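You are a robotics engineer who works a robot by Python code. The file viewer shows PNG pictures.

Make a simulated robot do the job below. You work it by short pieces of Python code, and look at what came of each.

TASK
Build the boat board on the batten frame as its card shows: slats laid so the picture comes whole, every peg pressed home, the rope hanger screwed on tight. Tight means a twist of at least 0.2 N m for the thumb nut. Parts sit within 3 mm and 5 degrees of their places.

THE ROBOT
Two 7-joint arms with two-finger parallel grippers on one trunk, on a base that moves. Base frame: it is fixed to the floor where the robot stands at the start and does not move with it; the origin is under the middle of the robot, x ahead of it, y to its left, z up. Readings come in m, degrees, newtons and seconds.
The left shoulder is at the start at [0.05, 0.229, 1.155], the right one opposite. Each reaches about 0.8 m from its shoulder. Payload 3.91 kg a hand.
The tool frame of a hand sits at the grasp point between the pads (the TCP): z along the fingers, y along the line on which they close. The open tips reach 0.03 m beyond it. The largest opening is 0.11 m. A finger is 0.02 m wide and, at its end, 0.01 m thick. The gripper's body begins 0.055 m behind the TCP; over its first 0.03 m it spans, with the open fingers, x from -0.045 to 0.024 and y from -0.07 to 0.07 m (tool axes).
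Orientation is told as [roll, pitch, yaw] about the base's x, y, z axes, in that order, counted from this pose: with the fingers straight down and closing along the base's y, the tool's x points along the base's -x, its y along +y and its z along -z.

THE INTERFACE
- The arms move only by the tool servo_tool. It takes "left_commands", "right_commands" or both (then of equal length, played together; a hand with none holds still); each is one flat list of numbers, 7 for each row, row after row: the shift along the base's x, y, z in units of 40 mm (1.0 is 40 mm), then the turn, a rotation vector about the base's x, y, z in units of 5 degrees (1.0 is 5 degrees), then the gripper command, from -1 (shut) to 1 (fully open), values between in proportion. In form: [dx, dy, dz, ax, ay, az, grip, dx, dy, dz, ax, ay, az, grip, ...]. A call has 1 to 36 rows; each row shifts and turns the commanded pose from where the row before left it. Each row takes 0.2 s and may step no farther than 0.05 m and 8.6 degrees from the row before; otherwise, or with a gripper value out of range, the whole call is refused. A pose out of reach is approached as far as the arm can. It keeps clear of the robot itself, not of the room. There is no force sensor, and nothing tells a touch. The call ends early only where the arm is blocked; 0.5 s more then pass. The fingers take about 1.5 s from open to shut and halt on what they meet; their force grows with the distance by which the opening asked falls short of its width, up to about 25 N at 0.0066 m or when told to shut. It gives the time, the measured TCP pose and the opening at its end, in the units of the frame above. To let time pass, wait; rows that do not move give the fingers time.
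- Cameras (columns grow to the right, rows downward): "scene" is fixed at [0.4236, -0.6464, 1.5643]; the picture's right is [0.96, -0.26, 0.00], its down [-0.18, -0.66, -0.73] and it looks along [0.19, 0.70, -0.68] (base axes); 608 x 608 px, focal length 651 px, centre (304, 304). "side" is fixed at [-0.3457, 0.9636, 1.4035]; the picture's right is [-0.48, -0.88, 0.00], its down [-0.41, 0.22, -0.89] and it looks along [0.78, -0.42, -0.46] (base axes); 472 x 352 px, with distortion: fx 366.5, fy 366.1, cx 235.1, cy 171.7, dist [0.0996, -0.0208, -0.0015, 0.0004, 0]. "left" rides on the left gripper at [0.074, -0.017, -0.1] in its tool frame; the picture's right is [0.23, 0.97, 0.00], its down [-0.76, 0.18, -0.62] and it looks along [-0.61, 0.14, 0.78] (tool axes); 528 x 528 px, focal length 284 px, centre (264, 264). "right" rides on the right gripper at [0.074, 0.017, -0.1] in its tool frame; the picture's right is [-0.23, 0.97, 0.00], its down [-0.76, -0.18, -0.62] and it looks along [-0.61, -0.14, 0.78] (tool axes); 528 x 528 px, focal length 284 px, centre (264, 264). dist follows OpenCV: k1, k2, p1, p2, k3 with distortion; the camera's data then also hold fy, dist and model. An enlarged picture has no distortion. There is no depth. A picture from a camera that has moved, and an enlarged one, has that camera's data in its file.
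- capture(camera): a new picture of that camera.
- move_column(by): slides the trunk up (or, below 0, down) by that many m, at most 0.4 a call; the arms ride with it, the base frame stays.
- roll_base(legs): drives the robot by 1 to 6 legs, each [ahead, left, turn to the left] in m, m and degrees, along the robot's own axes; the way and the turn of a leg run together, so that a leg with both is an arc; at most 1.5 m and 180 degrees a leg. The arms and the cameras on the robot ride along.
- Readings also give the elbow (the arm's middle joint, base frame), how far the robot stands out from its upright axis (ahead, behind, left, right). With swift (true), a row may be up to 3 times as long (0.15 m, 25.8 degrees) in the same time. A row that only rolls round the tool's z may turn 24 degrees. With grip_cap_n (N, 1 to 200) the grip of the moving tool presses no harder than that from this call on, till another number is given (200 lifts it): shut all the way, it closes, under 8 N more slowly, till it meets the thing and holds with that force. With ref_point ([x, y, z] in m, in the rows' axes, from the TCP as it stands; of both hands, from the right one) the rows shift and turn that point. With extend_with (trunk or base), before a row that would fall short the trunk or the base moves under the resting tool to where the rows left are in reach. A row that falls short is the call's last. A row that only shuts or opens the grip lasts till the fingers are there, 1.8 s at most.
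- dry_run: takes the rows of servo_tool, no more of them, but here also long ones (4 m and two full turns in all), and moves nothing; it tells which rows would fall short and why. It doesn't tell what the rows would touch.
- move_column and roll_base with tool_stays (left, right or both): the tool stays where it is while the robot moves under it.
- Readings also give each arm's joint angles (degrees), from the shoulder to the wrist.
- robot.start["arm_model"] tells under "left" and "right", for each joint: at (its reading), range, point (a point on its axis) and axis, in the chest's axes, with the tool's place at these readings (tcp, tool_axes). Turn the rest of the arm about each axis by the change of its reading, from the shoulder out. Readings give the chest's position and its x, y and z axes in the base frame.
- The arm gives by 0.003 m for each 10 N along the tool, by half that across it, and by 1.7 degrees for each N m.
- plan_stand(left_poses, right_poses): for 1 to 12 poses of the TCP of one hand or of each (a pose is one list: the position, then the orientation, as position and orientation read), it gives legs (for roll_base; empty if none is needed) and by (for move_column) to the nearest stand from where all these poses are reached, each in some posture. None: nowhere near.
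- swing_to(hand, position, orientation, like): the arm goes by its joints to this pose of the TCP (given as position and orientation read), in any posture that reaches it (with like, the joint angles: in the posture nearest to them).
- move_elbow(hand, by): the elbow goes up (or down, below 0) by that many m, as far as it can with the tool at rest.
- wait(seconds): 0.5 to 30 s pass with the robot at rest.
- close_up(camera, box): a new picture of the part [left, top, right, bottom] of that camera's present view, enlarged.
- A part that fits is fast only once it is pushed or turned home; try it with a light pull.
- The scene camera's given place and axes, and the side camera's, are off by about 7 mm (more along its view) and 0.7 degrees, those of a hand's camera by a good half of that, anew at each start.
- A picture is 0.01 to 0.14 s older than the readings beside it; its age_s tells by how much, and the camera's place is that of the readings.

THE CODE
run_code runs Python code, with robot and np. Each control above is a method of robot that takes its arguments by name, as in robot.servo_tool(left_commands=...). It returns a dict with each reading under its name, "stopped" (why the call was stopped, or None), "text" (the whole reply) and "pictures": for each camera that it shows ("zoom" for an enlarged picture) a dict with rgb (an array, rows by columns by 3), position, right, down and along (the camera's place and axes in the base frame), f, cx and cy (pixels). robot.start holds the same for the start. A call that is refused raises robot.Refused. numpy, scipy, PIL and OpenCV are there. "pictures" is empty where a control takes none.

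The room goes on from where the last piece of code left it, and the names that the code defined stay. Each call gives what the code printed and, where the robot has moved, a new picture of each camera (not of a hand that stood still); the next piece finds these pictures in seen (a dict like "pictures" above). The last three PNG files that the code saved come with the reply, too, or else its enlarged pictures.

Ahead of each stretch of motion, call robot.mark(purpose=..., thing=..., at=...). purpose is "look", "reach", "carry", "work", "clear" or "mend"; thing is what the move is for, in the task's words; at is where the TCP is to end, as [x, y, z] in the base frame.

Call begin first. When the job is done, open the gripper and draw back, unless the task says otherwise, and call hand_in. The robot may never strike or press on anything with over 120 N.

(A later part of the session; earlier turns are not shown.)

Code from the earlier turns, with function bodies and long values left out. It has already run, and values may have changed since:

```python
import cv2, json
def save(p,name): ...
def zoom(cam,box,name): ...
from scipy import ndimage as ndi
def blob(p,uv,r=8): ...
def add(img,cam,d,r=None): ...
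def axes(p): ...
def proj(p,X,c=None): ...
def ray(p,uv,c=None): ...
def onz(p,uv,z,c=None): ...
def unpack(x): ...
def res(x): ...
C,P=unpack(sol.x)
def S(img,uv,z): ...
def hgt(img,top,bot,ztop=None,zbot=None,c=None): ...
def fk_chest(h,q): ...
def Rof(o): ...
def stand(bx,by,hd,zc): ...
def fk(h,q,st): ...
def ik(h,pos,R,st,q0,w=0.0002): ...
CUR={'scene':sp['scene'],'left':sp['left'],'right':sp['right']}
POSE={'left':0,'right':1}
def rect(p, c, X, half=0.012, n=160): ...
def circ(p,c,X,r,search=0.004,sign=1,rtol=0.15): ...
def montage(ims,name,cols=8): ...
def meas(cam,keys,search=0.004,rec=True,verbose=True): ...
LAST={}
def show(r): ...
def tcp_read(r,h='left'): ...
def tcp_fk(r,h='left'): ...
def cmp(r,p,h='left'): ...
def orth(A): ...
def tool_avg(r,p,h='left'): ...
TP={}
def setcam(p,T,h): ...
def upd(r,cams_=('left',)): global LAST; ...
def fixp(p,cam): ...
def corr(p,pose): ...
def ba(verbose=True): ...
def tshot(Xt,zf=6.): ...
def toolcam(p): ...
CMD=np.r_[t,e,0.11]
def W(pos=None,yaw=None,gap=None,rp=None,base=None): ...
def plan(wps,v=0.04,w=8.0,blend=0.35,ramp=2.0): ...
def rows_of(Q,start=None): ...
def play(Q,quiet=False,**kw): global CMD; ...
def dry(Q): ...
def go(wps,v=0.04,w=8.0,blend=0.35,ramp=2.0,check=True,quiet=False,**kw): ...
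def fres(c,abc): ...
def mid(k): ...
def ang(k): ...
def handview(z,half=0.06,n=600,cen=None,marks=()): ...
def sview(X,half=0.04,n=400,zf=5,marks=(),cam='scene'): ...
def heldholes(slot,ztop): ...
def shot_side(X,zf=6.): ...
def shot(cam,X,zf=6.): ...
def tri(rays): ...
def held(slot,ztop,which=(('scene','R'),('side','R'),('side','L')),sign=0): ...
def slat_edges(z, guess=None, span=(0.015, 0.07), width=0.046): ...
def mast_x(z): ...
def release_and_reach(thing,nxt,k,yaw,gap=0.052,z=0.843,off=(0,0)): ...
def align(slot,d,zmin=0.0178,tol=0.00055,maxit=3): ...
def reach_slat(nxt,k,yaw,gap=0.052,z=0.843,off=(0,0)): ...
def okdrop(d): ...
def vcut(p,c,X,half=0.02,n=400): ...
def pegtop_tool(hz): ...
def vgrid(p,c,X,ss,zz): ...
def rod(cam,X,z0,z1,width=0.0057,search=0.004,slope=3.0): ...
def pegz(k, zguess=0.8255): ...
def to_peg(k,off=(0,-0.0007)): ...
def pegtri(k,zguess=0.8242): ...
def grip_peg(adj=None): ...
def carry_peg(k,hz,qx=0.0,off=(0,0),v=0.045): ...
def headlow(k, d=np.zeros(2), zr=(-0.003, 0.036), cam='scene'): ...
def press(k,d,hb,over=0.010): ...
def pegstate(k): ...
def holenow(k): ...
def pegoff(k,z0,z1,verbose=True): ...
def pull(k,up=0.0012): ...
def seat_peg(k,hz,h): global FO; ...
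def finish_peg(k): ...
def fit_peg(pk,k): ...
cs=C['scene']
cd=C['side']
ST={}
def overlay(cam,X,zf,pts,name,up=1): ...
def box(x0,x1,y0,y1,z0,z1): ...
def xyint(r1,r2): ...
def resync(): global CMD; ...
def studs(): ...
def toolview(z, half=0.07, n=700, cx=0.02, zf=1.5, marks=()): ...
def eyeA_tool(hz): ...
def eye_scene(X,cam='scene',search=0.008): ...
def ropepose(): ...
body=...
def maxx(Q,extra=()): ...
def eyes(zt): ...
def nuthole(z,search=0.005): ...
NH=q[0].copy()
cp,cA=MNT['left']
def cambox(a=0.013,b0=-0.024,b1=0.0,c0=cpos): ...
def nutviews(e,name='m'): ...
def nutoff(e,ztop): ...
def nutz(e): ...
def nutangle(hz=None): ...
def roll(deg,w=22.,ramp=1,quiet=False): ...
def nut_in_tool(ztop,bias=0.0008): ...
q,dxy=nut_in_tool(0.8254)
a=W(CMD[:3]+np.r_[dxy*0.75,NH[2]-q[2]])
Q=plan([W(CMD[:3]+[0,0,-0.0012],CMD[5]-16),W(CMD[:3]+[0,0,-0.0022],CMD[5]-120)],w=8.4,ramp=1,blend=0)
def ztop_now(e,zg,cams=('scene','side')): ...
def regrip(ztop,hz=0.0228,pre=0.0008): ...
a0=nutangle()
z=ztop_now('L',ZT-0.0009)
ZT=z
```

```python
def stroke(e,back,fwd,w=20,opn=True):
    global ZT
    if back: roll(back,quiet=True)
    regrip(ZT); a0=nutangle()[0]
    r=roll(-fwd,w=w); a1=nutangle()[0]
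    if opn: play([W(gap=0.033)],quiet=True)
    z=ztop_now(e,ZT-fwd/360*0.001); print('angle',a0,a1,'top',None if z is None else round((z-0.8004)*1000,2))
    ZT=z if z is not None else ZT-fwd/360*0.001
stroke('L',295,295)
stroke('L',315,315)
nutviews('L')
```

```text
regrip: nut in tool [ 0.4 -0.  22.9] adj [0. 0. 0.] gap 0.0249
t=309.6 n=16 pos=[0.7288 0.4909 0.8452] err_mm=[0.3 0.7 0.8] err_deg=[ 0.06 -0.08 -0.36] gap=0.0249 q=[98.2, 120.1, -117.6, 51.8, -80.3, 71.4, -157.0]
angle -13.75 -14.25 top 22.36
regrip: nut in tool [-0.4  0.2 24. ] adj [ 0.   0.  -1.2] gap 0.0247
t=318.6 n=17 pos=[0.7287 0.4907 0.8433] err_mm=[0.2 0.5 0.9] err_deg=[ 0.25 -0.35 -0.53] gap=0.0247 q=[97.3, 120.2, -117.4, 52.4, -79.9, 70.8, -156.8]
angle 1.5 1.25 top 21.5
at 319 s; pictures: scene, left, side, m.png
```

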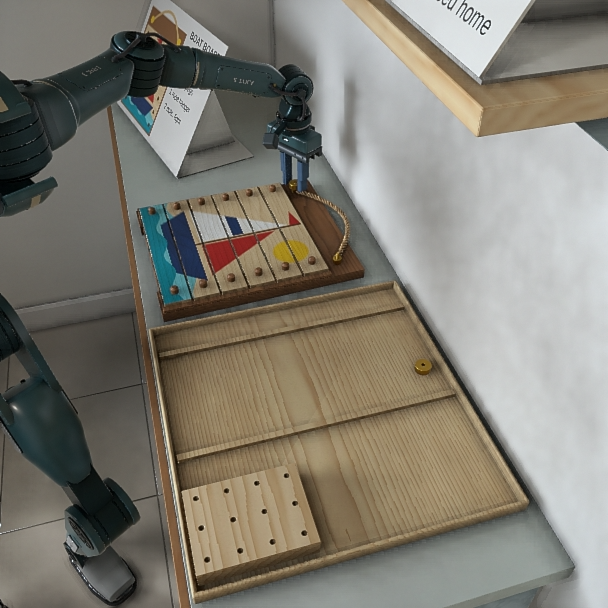

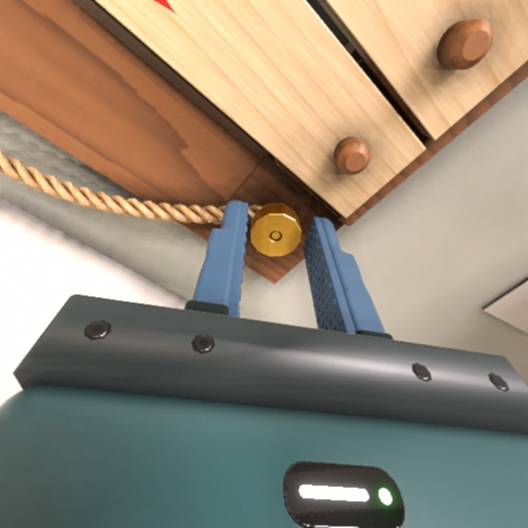

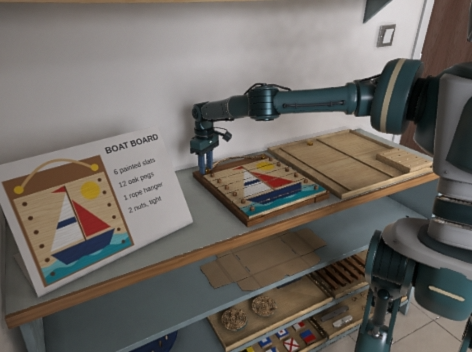

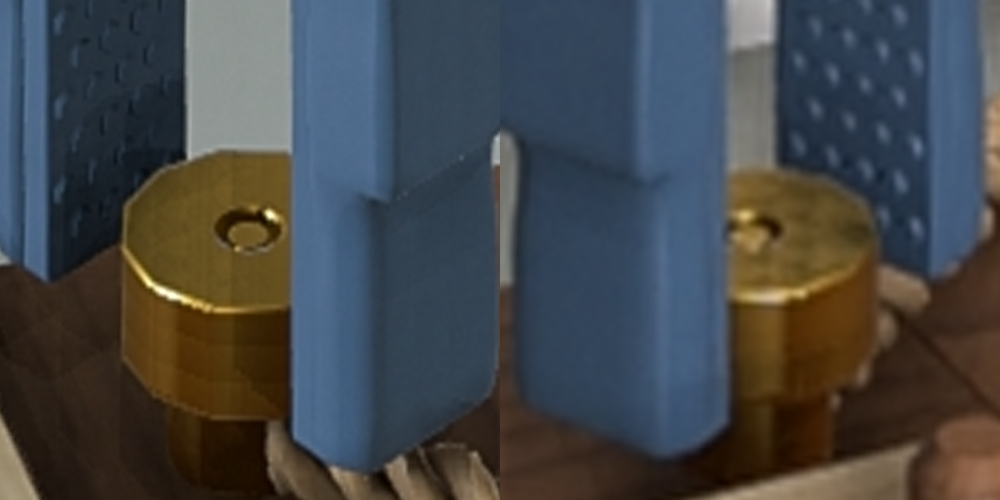

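```python
def nutfit(hz):
    # centre and corner angle of the nut's top outline in the tool frame
    t,R=TP[POSE['left']]; p=toolcam(shot('left',t+R@np.array([0,0,hz]),5))
    n=360; sN=(np.arange(n)-(n-1)/2)*0.0001
    Gd=np.stack([sN[:,None]+0*sN[None,:],sN[None,:]+0*sN[:,None],np.full((n,n),hz)],-1)
    uv=proj(p,Gd.reshape(-1,3),C['left']).reshape(n,n,2)-.5
    im=cv2.remap(p['rgb'],uv[...,0].astype('f'),uv[...,1].astype('f'),cv2.INTER_CUBIC).astype(float)
    gx=ndi.gaussian_filter(im,(1.2,1.2,0),order=(1,0,0)); gy=ndi.gaussian_filter(im,(1.2,1.2,0),order=(0,1,0))
    th=np.radians(np.r_[np.arange(-60,61,2.),np.arange(120,241,2.)])
    def sc(v):
        ph=(np.degrees(th)-v[2])%30-15; rp=v[3]*np.cos(np.radians(15))/np.cos(np.radians(ph)); nn=th-np.radians(ph)
        c=[(v[0]+rp*np.cos(th))*10+(n-1)/2,(v[1]+rp*np.sin(th))*10+(n-1)/2]
        d=np.stack([ndi.map_coordinates(gx[...,k],c,order=1)*np.cos(nn)+ndi.map_coordinates(gy[...,k],c,order=1)*np.sin(nn) for k in range(3)],-1)
        return -np.mean(np.linalg.norm(d,axis=1)**.5)
    from scipy.optimize import minimize
    cand=sorted([(sc([x,y,a,13.05]),x,y,a) for x in np.arange(-2,2.1,.4) for y in np.arange(-1.6,1.7,.4) for a in np.arange(-15,15,5.)])[:4]
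    best=min([minimize(sc,[x,y,a,13.05],method='Nelder-Mead',options=dict(initial_simplex=np.array([x,y,a,13.05])+np.r_[np.zeros((1,4)),np.diag([.2,.2,2,.1])],xatol=.02,fatol=1e-4)) for _,x,y,a in cand],key=lambda o:o.fun)
    v=best.x; return np.array([v[0]/1000,v[1]/1000,hz]),(v[2]+15)%30-15,v[3]*2,-best.fun
def nut_in_tool(ztop,bias=0.0008):
    t,R=TP[POSE['left']]; q=nutfit(t[2]+bias-ztop)[0]; return q,(R@np.r_[q[:2],0])[:2]
def nutangle():
    t,R=TP[POSE['left']]; o=nutfit(t[2]+0.0008-ZT); return round(o[1],1),round(o[2],1),np.round(o[0]*1000,1)
print(nutangle())
def framepos():
    out=[]
    for k in('t0R','t5R'):
        X=np.r_[P['f'+k[1:]][:2]+[-0.001,0.001],0.8247]; p=shot('scene',X); Y,R_,sc,v=circ(p,cs,X,0.004,0.006,sign=0,rtol=0.01); out.append((Y-X)[:2]*1000)
    return np.round(np.array(out).ravel(),2)
print('frame',framepos())
roll(315,quiet=True); regrip(ZT,pre=0.0005); print(nutangle())
roll(-240,w=20); ZT-=0.00067; print(nutangle())
roll(-75,w=10); ZT-=0.0002; print(nutangle(),'frame',framepos())
nutviews('L')
```

```text
(np.float64(1.6), np.float64(26.3), array([-0.9, -0.6, 21.5]))
frame [-0.04  0.33  0.02 -0.22]
regrip: nut in tool [-0.1 -0.2 21.8] adj [0. 0. 1.] gap 0.0247
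(np.float64(-13.0), np.float64(26.3), array([-0.8, -0. , 22.7]))
t=326.9 n=14 pos=[0.7286 0.492  0.8437] err_mm=[0.1 1.7 0.8] err_deg=[0.   0.15 0.35] gap=0.0248 q=[94.5, 119.2, -118.2, 51.7, -76.2, 69.9, -81.8]
(np.float64(8.9), np.float64(26.2), array([ 0.1,  0.1, 23.3]))
t=328.9 n=9 pos=[0.7292 0.4918 0.8432] err_mm=[0.7 1.6 0.3] err_deg=[-0.07 -0.17  0.03] gap=0.0233 q=[98.5, 120.1, -118.3, 51.6, -80.0, 70.9, -156.9]
(np.float64(-5.6), np.float64(26.3), array([ 0.2,  0. , 23. ])) frame [-0.05  0.32  0.01 -0.23]
at 329 s; pictures: scene, left, side, m.png
```

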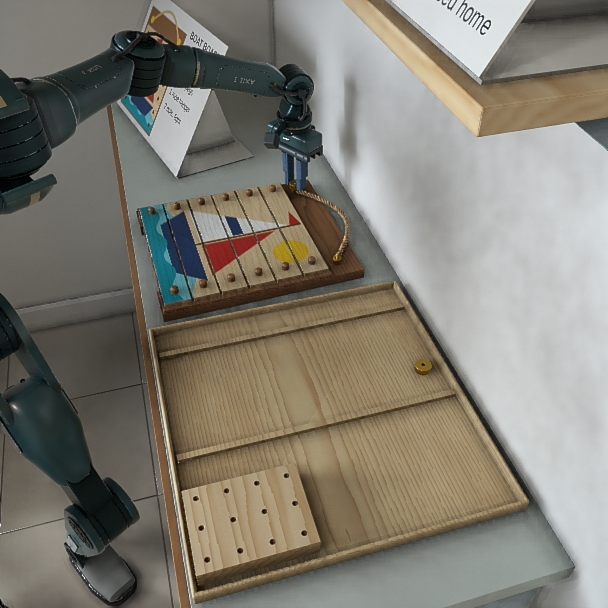

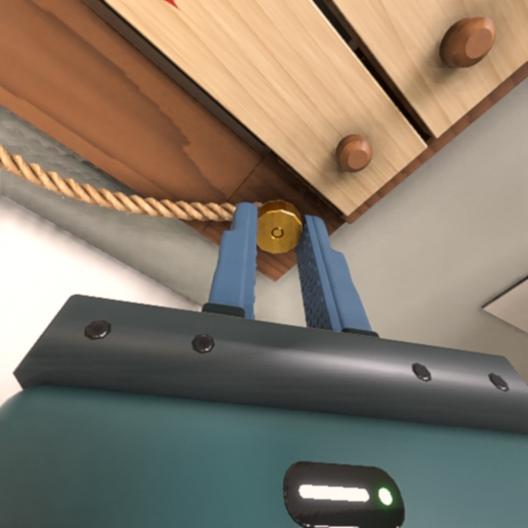

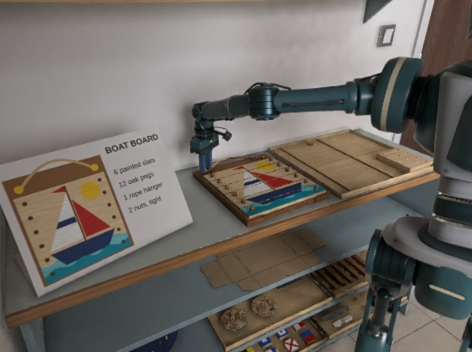

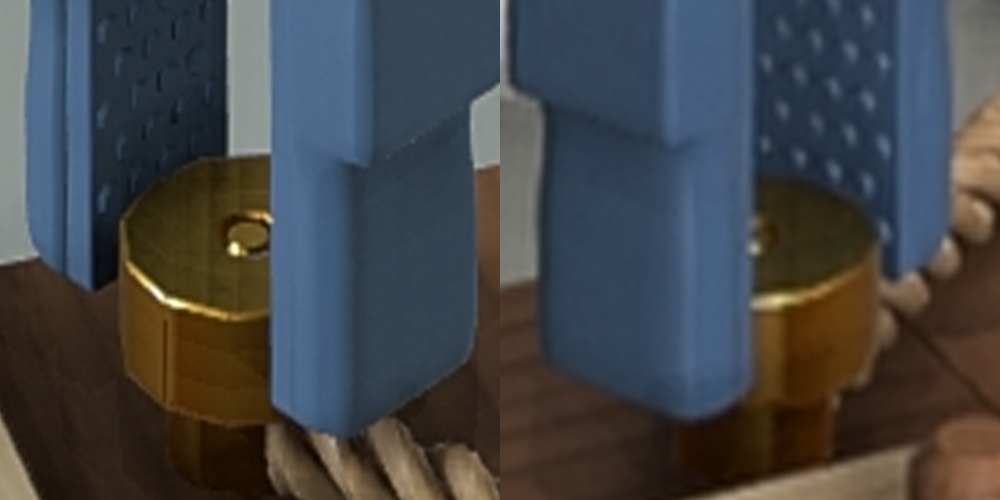

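```python
def handyaw(keys):
    # direction of two peg tops as the hand camera sees them, in the tool frame
    t,R=TP[POSE['left']]; Y=[]
    for k in keys:
        X=np.r_[P['f'+k[1:]][:2]+[-0.0005,0.001],0.8247]; p=shot('left',X); y,R_,sc,v=circ(p,C['left'],X,0.004,0.004,sign=0,rtol=0.02); Y.append(R.T@(y-t))
    d=Y[1]-Y[0]; return round(np.degrees(np.arctan2(d[1],d[0])),3),round(np.linalg.norm(d)*1000,2)
y0=handyaw(('t5L','t4L')); n0=nutangle(); print(y0,n0)
r=play([W(yaw=CMD[5]-3),W(yaw=CMD[5]-5.5),W(yaw=CMD[5]-7)])
y1=handyaw(('t5L','t4L')); print(y1,nutangle(),r['left_orientation'])
robot.mark(purpose='clear',thing='thumb nut',at=[CMD[0],CMD[1],0.88])
r=play([W(gap=0.032)])
y2=handyaw(('t5L','t4L')); print(y2,nutangle(),r['left_orientation'],'frame',framepos())
print('spring-back',y2[0]-y1[0],'deg ->',abs(y2[0]-y1[0])/1.7,'N m')
nutviews('L')
```

```text
(np.float64(27.617), np.float64(49.6)) (np.float64(-5.6), np.float64(26.3), array([ 0.2,  0. , 23. ]))
t=329.8 n=3 pos=[0.7287 0.4917 0.8437] err_mm=[0.2 1.4 0.7] err_deg=[-0.05  0.29  0.67] gap=0.0236 q=[98.6, 119.7, -118.5, 51.0, -79.8, 71.3, -163.4]
(np.float64(21.336), np.float64(49.78)) (np.float64(-11.6), np.float64(26.5), array([-0.4,  0.1, 23.4])) [0.1, 0.4, 23.7]
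t=330.3 n=1 pos=[0.7287 0.4917 0.8436] err_mm=[0.2 1.4 0.7] err_deg=[-0.08  0.2   0.15] gap=0.0314 q=[98.6, 119.7, -118.5, 51.0, -79.8, 71.3, -163.9]
(np.float64(20.68), np.float64(49.67)) (np.float64(-12.6), np.float64(26.4), array([-0.3,  0. , 23.4])) [0.0, 0.2, 23.2] frame [-0.05  0.31  0.02 -0.22]
spring-back -0.6559999999999988 deg -> 0.3858823529411758 N m
at 330 s; pictures: scene, left, side, m.png
```

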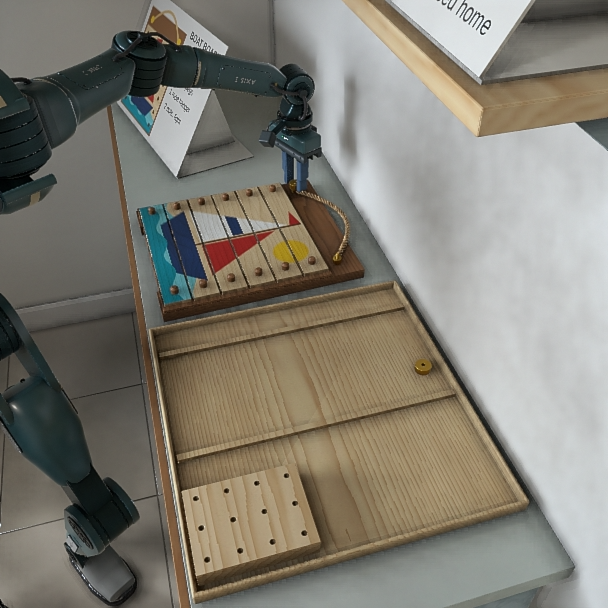

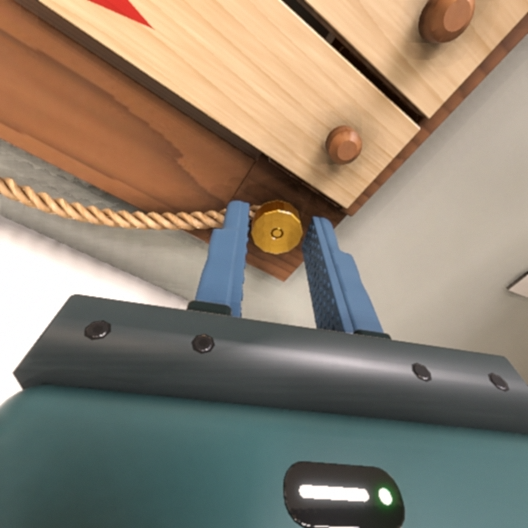

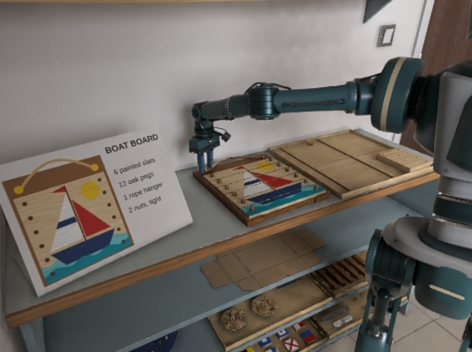

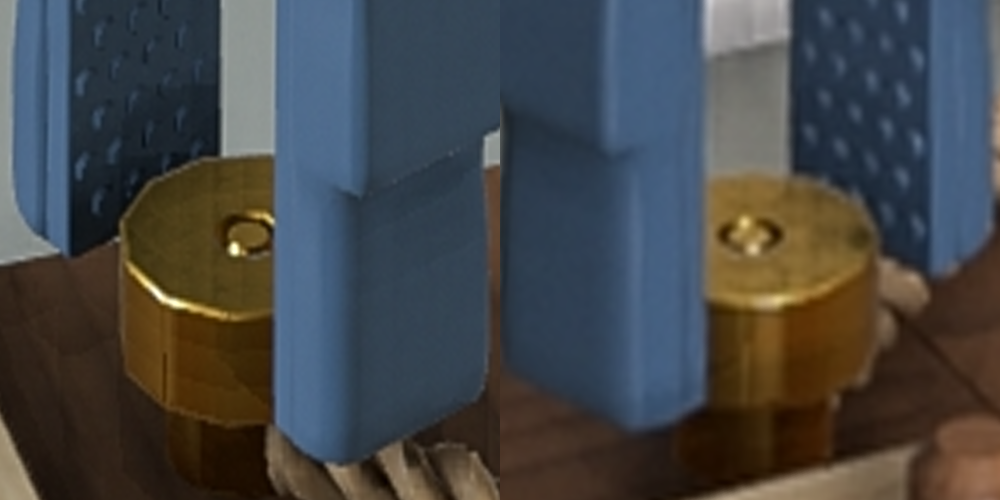

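```python
n=P['n2']
robot.mark(purpose='reach',thing='thumb nut',at=[n[0],n[1],0.819])
CMD[:3]+=[0,0.0007,0.0003]
wps=[W(CMD[:3]+[0,0,0.04],gap=0.034),W([0.778,n[1]+0.03,0.875],2,0.036),W([n[0]-0.002,n[1],0.85],0,0.036),W([n[0]-0.001,n[1],0.838],0,0.036)]
Q=plan(wps,v=0.045,w=8.4,blend=0.4); print(len(Q),maxx(Q)[0].max(),dry(Q)); assert maxx(Q)[0].max()<0.837
r=play(Q)
q=nuthole(0.7967); print(q[:4])
t,R=TP[POSE['left']]
def cambox2(ar,ad,b0,b1):
    c=np.array([cp+x*cA[0]+y*cA[1]+z*cA[2] for x in(-ar,ar) for y in(-ad,ad) for z in(b0,b1)])
    return c,[(t+R@c[i],t+R@c[j]) for i in range(8) for j in range(i+1,8) if bin(i^j).count('1')==1]
c,L=cambox2(0.013,0.013,-0.023,-0.003); print(np.hypot(c[:,0],c[:,1]).max())
overlay('scene',t+R@cp,6,L,'a.png'); overlay('side',t+R@cp,6,L,'b.png',2)
X=np.r_[ST['L'][:2],0.815]; montage([vcut(shot(c_,X),C[c_],X,half=0.02,n=400) for c_ in('scene','side')],'m')
```

```text
15 0.834 every row is in reach
t=333.7 n=15 pos=[ 0.789  -0.0345  0.8392] err_mm=[0.  0.1 1.2] err_deg=[0.22 0.1  0.18] gap=0.0359 q=[80.7, 58.9, -104.4, 43.2, -76.7, 71.5, -134.8]
(array([0.0019, 0.001 , 0.0425]), array([ 0.7871, -0.0333,  0.7967]), np.float64(0.0031403682450331645), np.float64(0.051263783060029856))
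0.10154179790939695
at 334 s; pictures: scene, left, side, a.png, b.png, m.png
```

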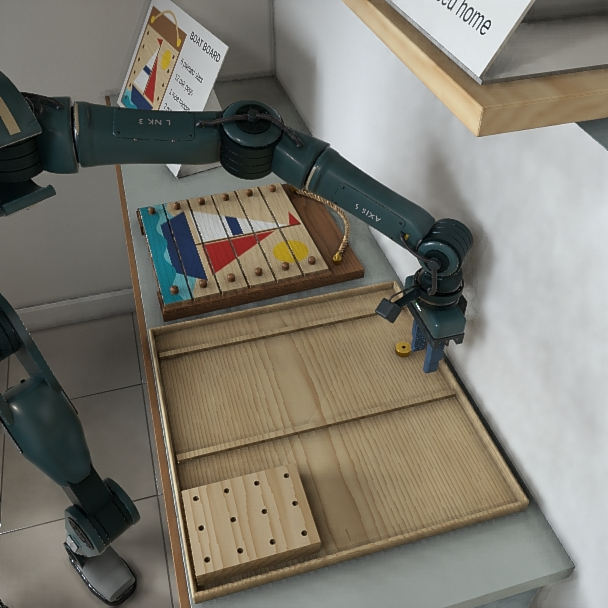

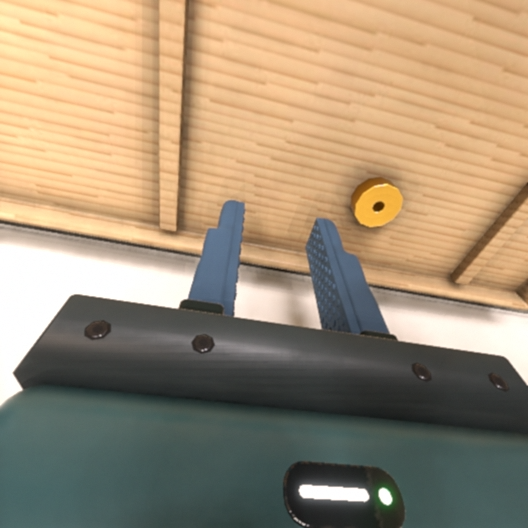

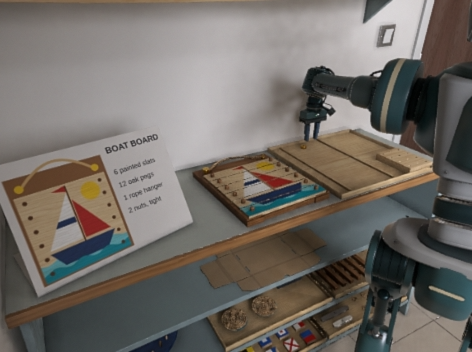

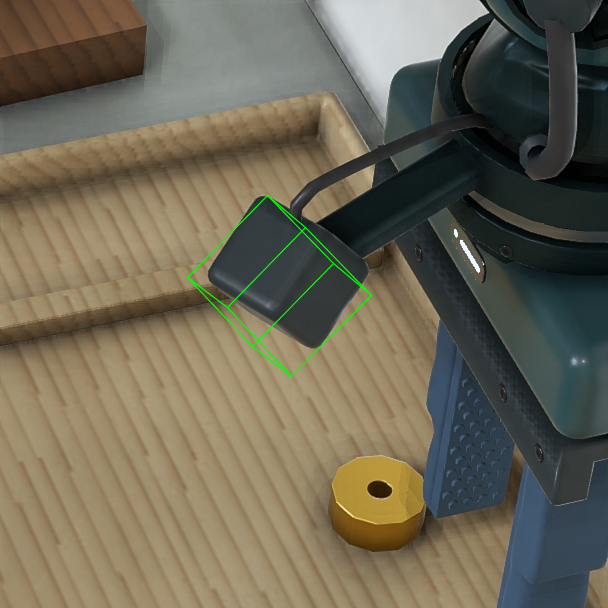

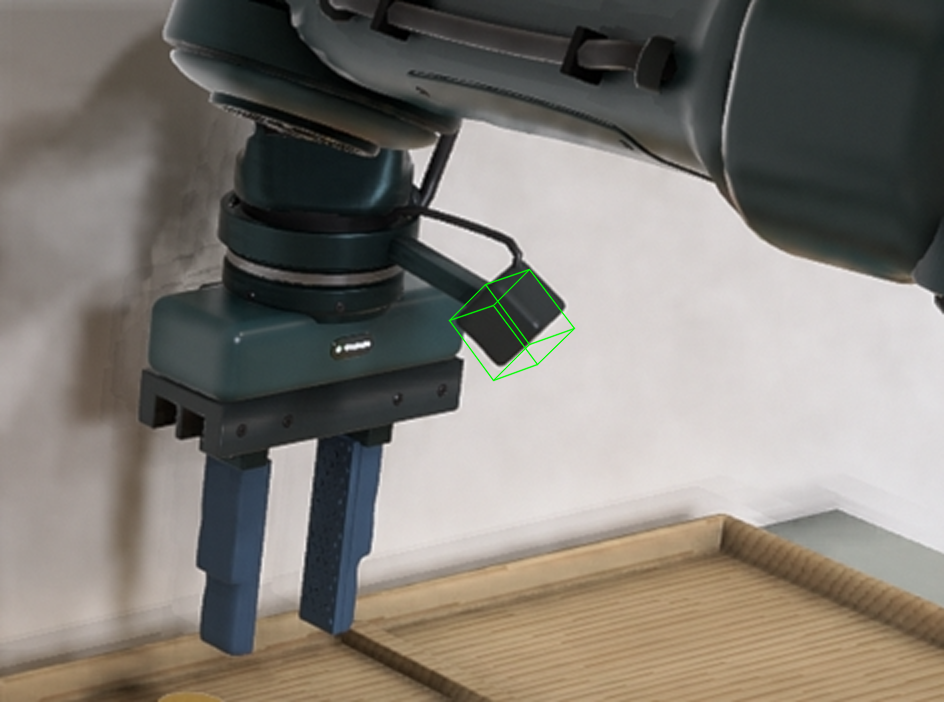

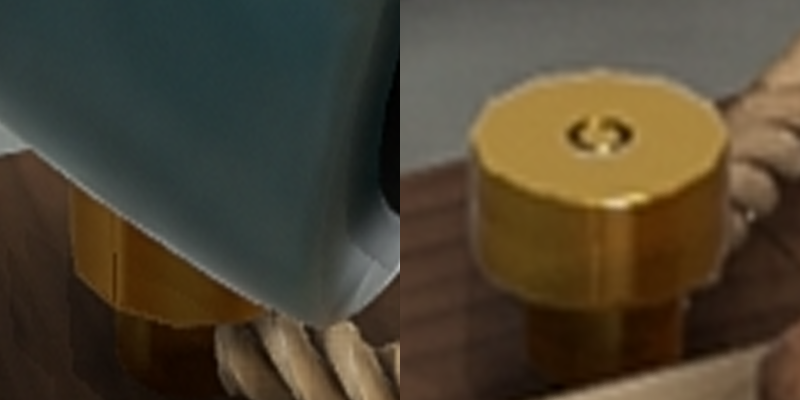

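```python
X=onz(CUR['left'],(378.5,206.5),0.7967,C['left']); print(X)
p1=shot('left',X); Y1,R1,s1,v1=circ(p1,C['left'],X,0.0031,0.004); p2=shot('scene',X); Y2,R2,s2,v2=circ(p2,cs,X,0.0031,0.004)
print(Y1,R1,s1,Y2,R2,s2,tri([ray(p1,proj(p1,Y1,C['left']),C['left']),ray(p2,proj(p2,Y2,cs),cs)]))
print('frame',framepos())
pn=robot.close_up(camera='scene',box=[340,270,540,470])['pictures']['zoom']; save(pn,'a.png')
montage([rect(p1,C['left'],Y1,0.02,400),rect(p2,cs,Y2,0.02,400)],'m')
print(LAST['chest position'],LAST['left_elbow'])
```

```text
[0.7715 0.02   0.7967]
[0.7716 0.0201 0.7967] 0.003271368819404594 0.4174936424215889 [0.7688 0.0226 0.7967] 0.0020800386723078897 0.08163227884631617 (array([0.7668, 0.0157, 0.8047]), np.float64(0.0014896608240078455))
frame [-0.05  0.32 -0.01 -0.19]
[0.0402, 0.1233, 1.1556] [0.5738, 0.1506, 1.1223]
at 334 s; pictures: a.png, m.png
```

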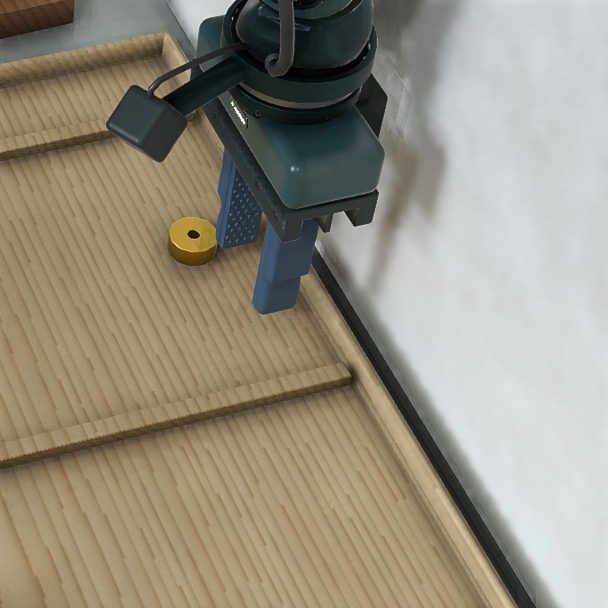

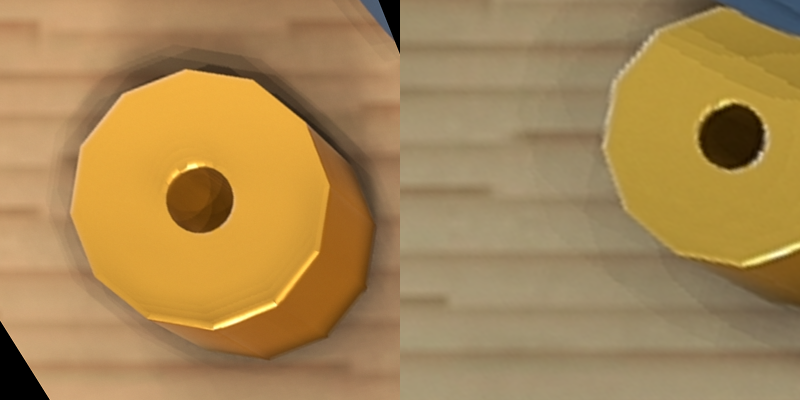

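```python
r=robot.wait(seconds=1.0); upd(r); show(r)
def findnut():
    p=CUR['left']; f=p['rgb'].astype(float); m=(f[...,0]>190)&(f[...,2]<110)&(f[...,1]>130)&((f[...,0]-f[...,2])>130)
    lab,nn=ndi.label(ndi.binary_opening(m,iterations=2)); k=np.argmax(ndi.sum(m,lab,range(1,nn+1)))+1; cy,cx=ndi.center_of_mass(ndi.binary_fill_holes(lab==k))
    X=onz(p,(cx+.5,cy+.5),0.7967,C['left'])
    p1=shot('left',X); Y1,R1,s1,v1=circ(p1,C['left'],X,0.0031,0.006); p2=shot('scene',Y1); Y2,R2,s2,v2=circ(p2,cs,Y1,0.0031,0.006)
    print(Y1,round(R1*2000,1),round(s1,2),Y2,round(R2*2000,1),round(s2,2))
    montage([rect(p1,C['left'],Y1,0.02,400),rect(p2,cs,Y1,0.02,400)],'m'); return Y1,p1
Y1,p1=findnut()
```

```text
t 334.7 stopped None [0.7892, -0.0351, 0.8387] [0.2, 0.0, 0.1] gap 0.0359 q [80.7, 59.1, -104.4, 43.6, -76.8, 71.3, -134.6] elbow [0.5737, 0.1535, 1.1216]
[0.7608 0.0484 0.7967] 6.5 0.41 [0.7614 0.0491 0.7967] 6.3 0.47
at 335 s; pictures: scene, side, m.png
```

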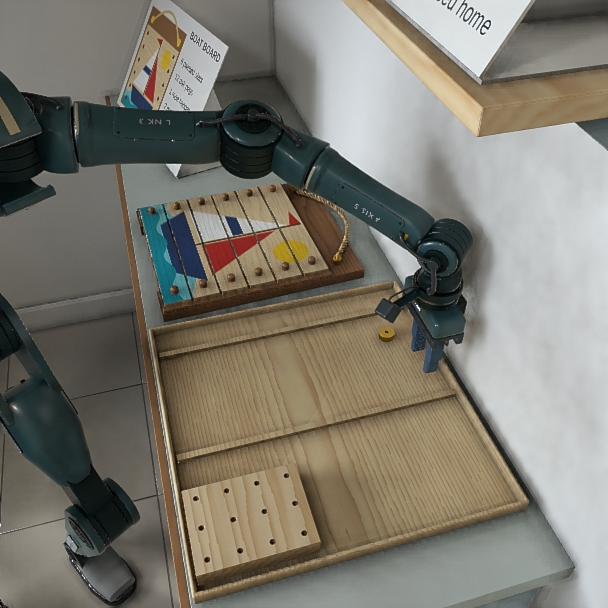

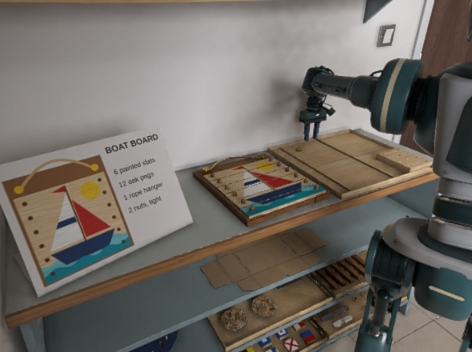

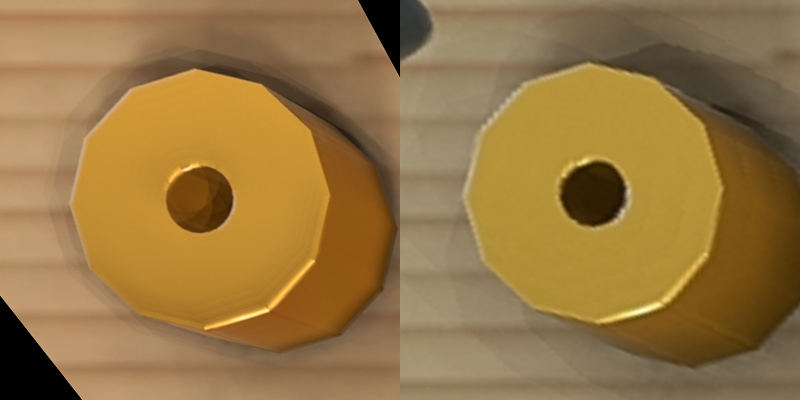

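```python
n=np.array([0.7611,0.0487,0.7967]); P['n2']=n
robot.mark(purpose='reach',thing='thumb nut',at=[n[0],n[1],0.819])
Q=plan([W([n[0],n[1],0.838],32),W([n[0],n[1],0.830],32)],v=0.03,w=8.4,blend=0.4); print(len(Q),maxx(Q)[0].max(),dry(Q)); assert maxx(Q)[0].max()<0.837
r=play(Q)
q=nuthole(0.7967); print(q[:4])
montage([toolview(0.7967,half=0.04,n=500,cx=0.0,zf=3,marks=[(0,0)])],'a')
```

```text
7 0.8328 every row is in reach
t=336.3 n=7 pos=[0.7605 0.0489 0.8313] err_mm=[-0.6  0.2  1.3] err_deg=[-0.19 -0.14 -0.16] gap=0.0359 q=[81.5, 77.5, -106.0, 67.5, -82.0, 66.7, -97.3]
(array([-0.0005, -0.0005,  0.0346]), array([0.7613, 0.0486, 0.7967]), np.float64(0.0032663082027220443), np.float64(0.3940742202563778))
at 336 s; pictures: scene, left, side, a.png
```

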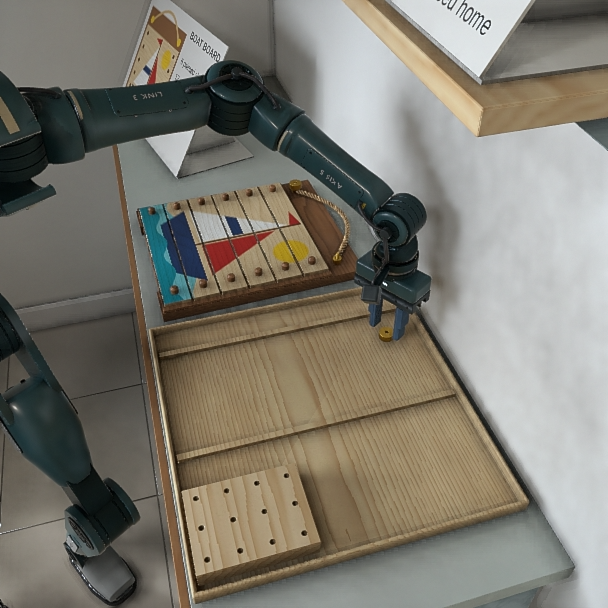

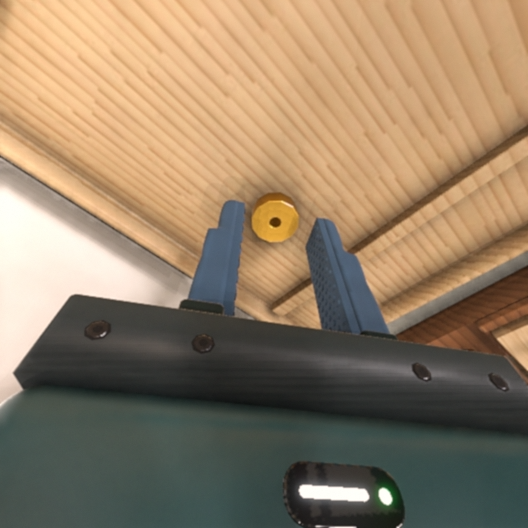

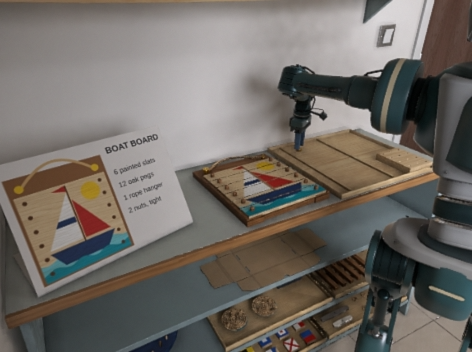

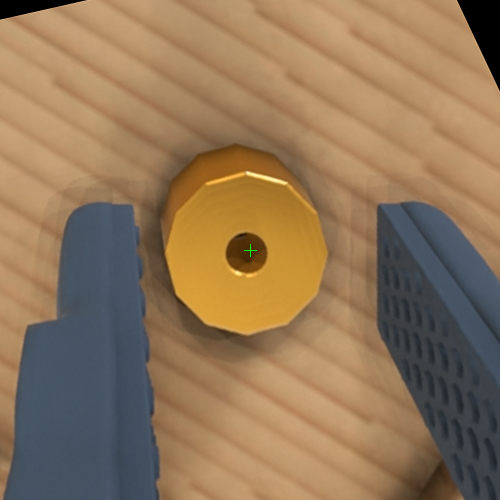

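```python
r=go([W(CMD[:3]+[0.0003,-0.0001,-0.0112])],v=0.01,ramp=1)
r=play([W(gap=0.0)])
assert 0.022<r['left_finger_gap']<0.026
q=nuthole(0.7967); print(q[:4]); NH=q[0].copy(); print(nutfit(NH[2]))
body=np.r_[body[:6],cambox2(0.013,0.013,-0.023,-0.003)[0]]
YR=132.
s=ST['R']; off=(Rof([0,0,YR])@np.r_[NH[:2],0])[:2]; tg=s[:2]-off
robot.mark(purpose='carry',thing='thumb nut',at=[s[0],s[1],0.849])
zh=0.8004+0.0218+0.003+0.011+NH[2]
wps=[W(CMD[:3]+[-0.002,0,0.035]),W([0.74,0.12,0.878],75),W([tg[0]-0.001,tg[1],0.876],YR),W([tg[0],tg[1],zh],YR)]
Q=plan(wps,v=0.04,w=8.4,blend=0.4); print(len(Q),maxx(Q)[0].max(),dry(Q)); assert maxx(Q)[0].max()<0.837
r=play(Q)
t,R=TP[POSE['left']]; qn=nuthole(t[2]-NH[2]); print(qn[:4],'off by readings',(qn[1]-s)*1000)
def pegref(k):
    X=np.r_[P['f'+k[1:]][:2]+[-0.0011,0.0006],0.8247]; p=shot('left',X); Y,R_,sc,v=circ(p,C['left'],X,0.004,0.004,sign=0,rtol=0.02); return np.round((Y-X)*1000,2),round(R_*2000,1),round(sc,1)
print(pegref('t5R'))
nutviews('R')
```

```text
t=337.2 n=3 pos=[0.7602 0.048  0.8195] err_mm=[-1.2 -0.6  0.7] err_deg=[-0.13 -0.13 -0.31] gap=0.0359 q=[79.8, 76.5, -106.3, 66.3, -81.1, 64.9, -97.9]
t=338.0 n=1 pos=[0.7601 0.0483 0.8197] err_mm=[-1.3 -0.3  0.9] err_deg=[-0.15 -0.12  0.2 ] gap=0.0241 q=[79.8, 76.5, -106.3, 66.3, -81.1, 64.9, -97.4]
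(array([-0.0011,  0.0001,  0.023 ]), array([0.761 , 0.0489, 0.7967]), np.float64(0.0032858335008061016), np.float64(0.3837568330053425))
(array([-0.0011,  0.0001,  0.023 ]), np.float64(0.33190447552421887), np.float64(26.342376667665715), np.float64(5.717492841368735))
15 0.8296 every row is in reach
t=341.5 n=15 pos=[0.7391 0.2401 0.8592] err_mm=[-0.4  0.7  0. ] err_deg=[ 0.07  0.11 -0.27] gap=0.0241 q=[87.8, 106.7, -108.5, 81.7, -86.3, 69.8, -11.8]
(array([-0.0012, -0.    ,  0.023 ]), array([0.7382, 0.2411, 0.8362]), np.float64(0.003327965190396914), np.float64(0.28802824944731686)) off by readings [-0.4824  0.8565 35.8131]
(array([2.14, 5.22, 0.  ]), np.float64(6.8), np.float64(1.4))
at 341 s; pictures: scene, left, side, m.png
```

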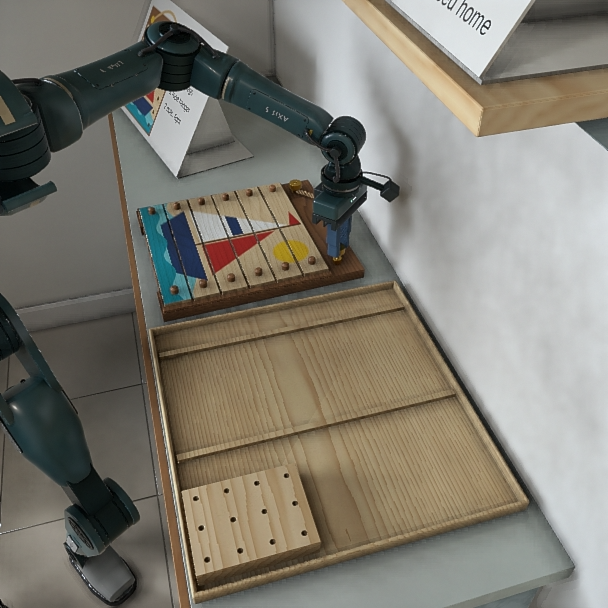

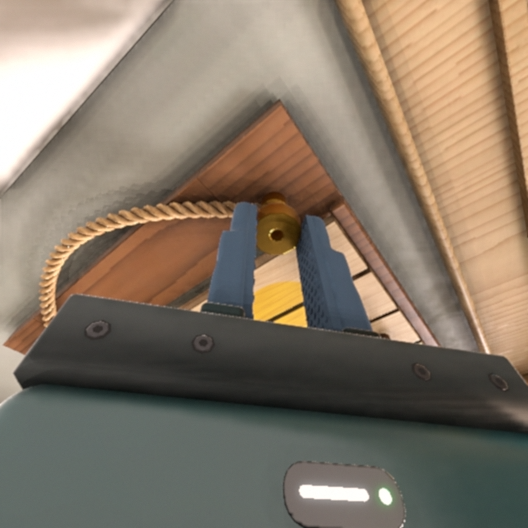

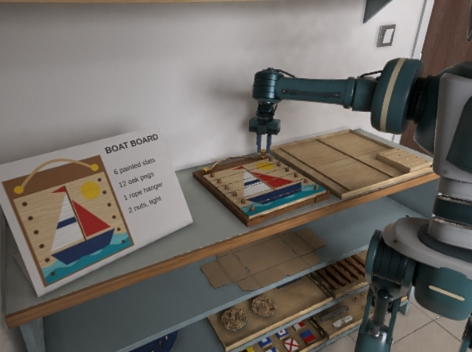

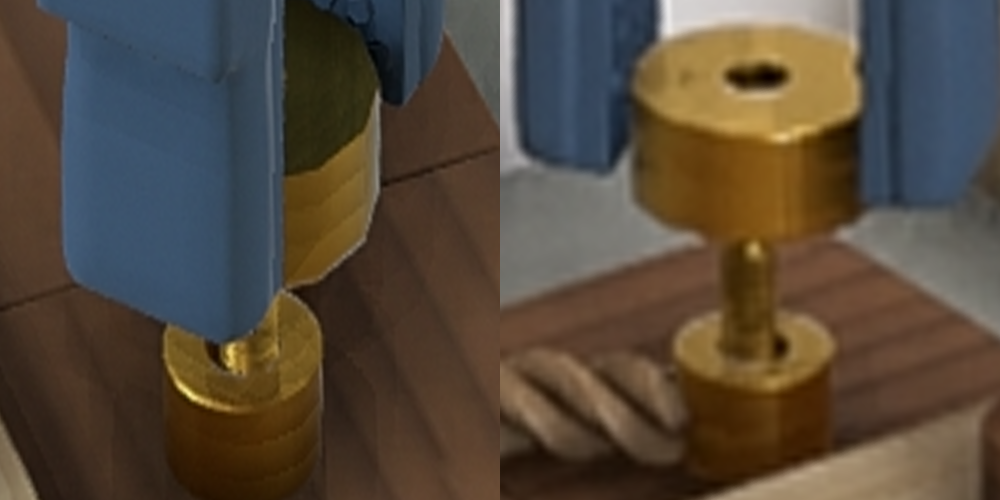

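```python
def nutoffR(ztop):
    X=np.r_[ST['R'][:2],ztop]; p=shot('side',X); Y,R2,sc,v=circ(p,cd,X,0.0031,0.005,sign=1,rtol=0.05); o_,d_=ray(p,proj(p,Y,cd),cd)
    ps=shot('scene',X); ss=np.arange(0.009,0.017,0.0001); im,u=vgrid(ps,cs,X,ss,np.linspace(-0.009,-0.003,12))
    g=np.linalg.norm(ndi.gaussian_filter1d(im.astype(float).mean(0),1.5,axis=0,order=1),axis=1); c=ss[g.argmax()]-0.01305
    k=(c-(o_-X)@u)/(d_@u); Q=o_+k*d_; print('nut top off mm',np.round((Q-ST['R'])*1000,2),round(R2*2000,1),round(sc,2)); return Q-ST['R']
d=nutoffR(0.8374)
a=W(CMD[:3]+[0.0003,0.0005,-0.0013]); play([a,W(a[:3]+[0,0,-0.0017],base=a)])
d=nutoffR(0.8344); nutviews('R')
```

```text
nut top off mm [-0.28 -0.63 36.92] 5.4 0.27
t=342.3 n=2 pos=[0.7396 0.24   0.8578] err_mm=[-0.2  0.1  1.6] err_deg=[ 0.04  0.07 -0.21] gap=0.0241 q=[87.7, 106.5, -108.7, 81.5, -86.1, 69.5, -11.9]
nut top off mm [-0.22  0.14 35.47] 5.4 0.27
at 342 s; pictures: scene, side, m.png
```

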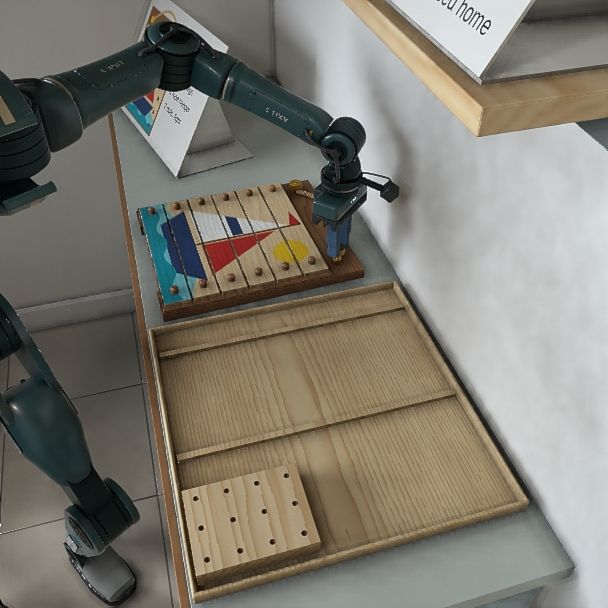

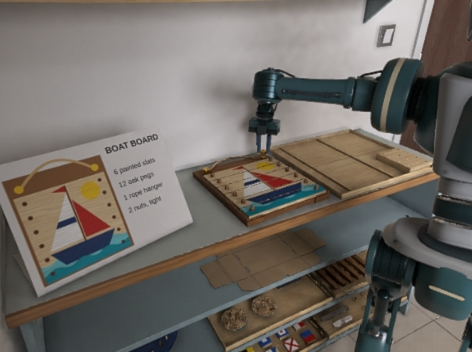

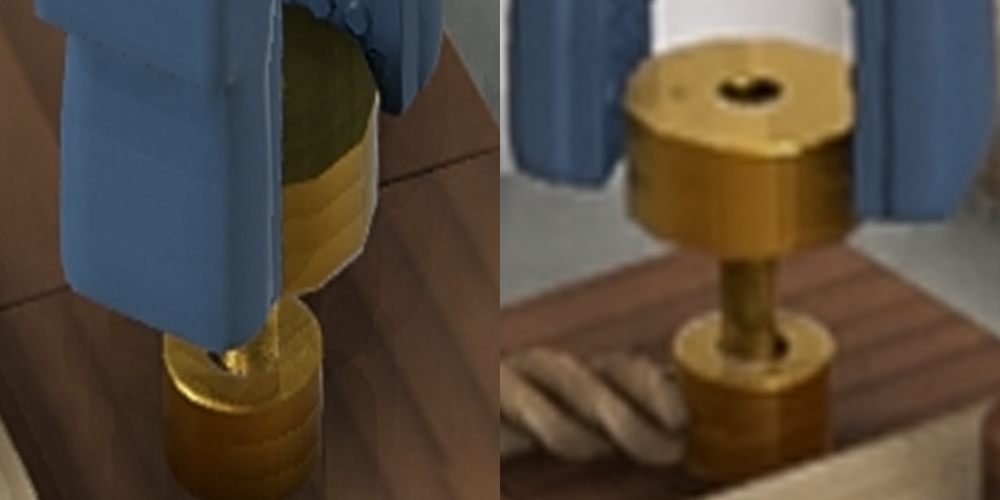

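```python
a=CMD.copy(); play([W(a[:3]+[0.0001,0,-z],base=a) for z in(0.002,0.004,0.0065,0.009,0.011)])
d=nutoffR(0.8258); nutviews('R'); t,R=TP[POSE['left']]; print(nutfit(NH[2]))
```

```text
t=343.5 n=5 pos=[0.7398 0.2404 0.8474] err_mm=[-0.1  0.5  2.2] err_deg=[ 0.04  0.01 -0.31] gap=0.0235 q=[87.2, 105.7, -110.5, 80.7, -85.3, 67.3, -12.1]
nut top off mm [-0.58  0.02 25.64] 5.3 0.27
(array([-0.0017,  0.    ,  0.023 ]), np.float64(-9.105581553436775), np.float64(26.190789283613803), np.float64(3.784838408557356))
at 343 s; pictures: scene, left, side, m.png
```

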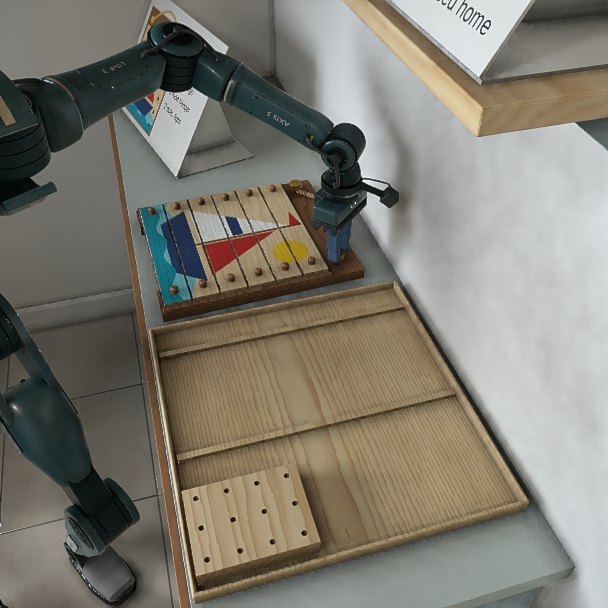

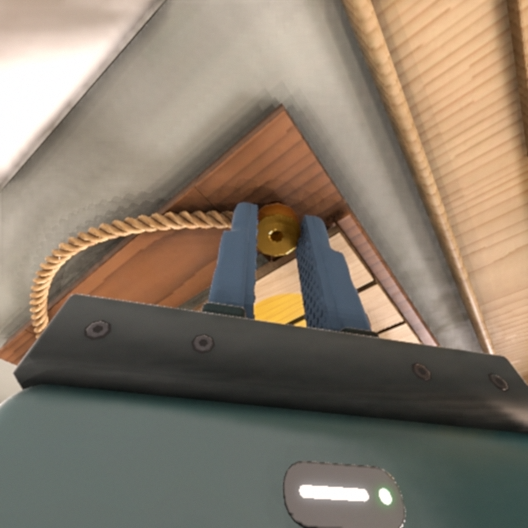

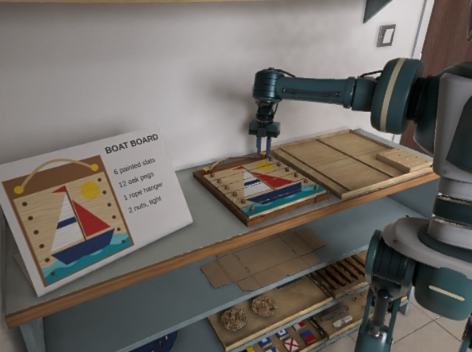

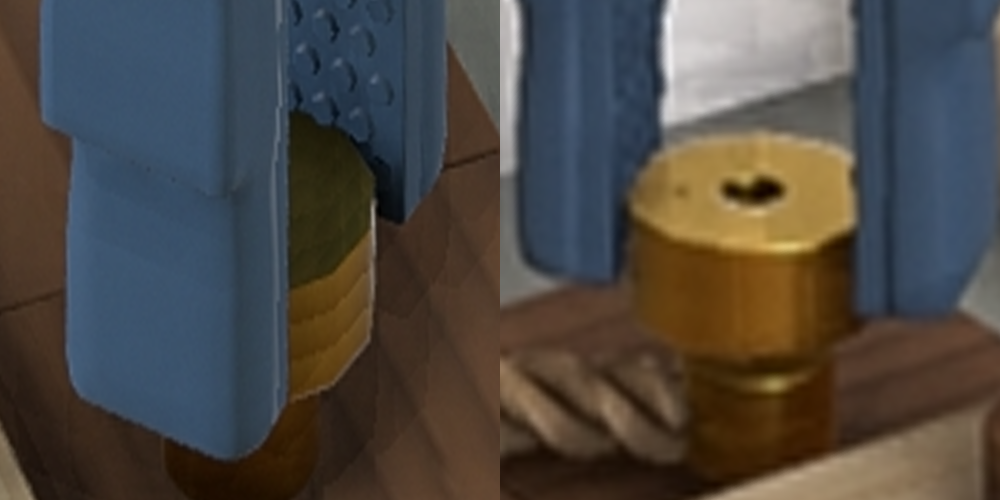

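```python
robot.mark(purpose='work',thing='thumb nut',at=[s[0],s[1],0.844])
o=np.array([-0.0015,0,0]); cen=CMD[:3]+Rof(CMD[3:6])@o
Q=plan([W(CMD[:3]+[0,0,-0.002],CMD[5]-12),W(CMD[:3]+[0,0,-0.0025],CMD[5]-150)],w=8.4,ramp=1,blend=0)
for q in Q: q[:2]=(cen-Rof(q[3:6])@o)[:2]
print(maxx(Q)[0].max(),dry(Q)); r=play(Q)
print(nutfit(NH[2])); print(ztop_now('R',0.825))
play([W(gap=0.032)])
z=ztop_now('R',0.825); print('top',z and (z-0.8004)*1000,'frame',framepos()); nutviews('R')
```

```text
0.8263 every row is in reach
t=347.8 n=19 pos=[0.737  0.2415 0.8464] err_mm=[-0.5 -0.   3.8] err_deg=[-0.14 -0.16  0.01] gap=0.0235 q=[87.7, 106.6, -110.4, 81.7, -85.8, 67.5, -161.6]
(array([-0.0018,  0.0001,  0.023 ]), np.float64(-8.731918285156901), np.float64(26.34880019074144), np.float64(5.771615546046328))
0.8249055541878549
t=348.4 n=1 pos=[0.7357 0.242  0.8441] err_mm=[-1.8  0.5  1.4] err_deg=[-0.09 -0.15  0.01] gap=0.0323 q=[87.6, 106.6, -110.7, 81.9, -85.8, 67.1, -161.5]
top 24.466143258315533 frame [-0.36  0.3  -0.27 -0.53]
at 348 s; pictures: scene, left, side, m.png
```

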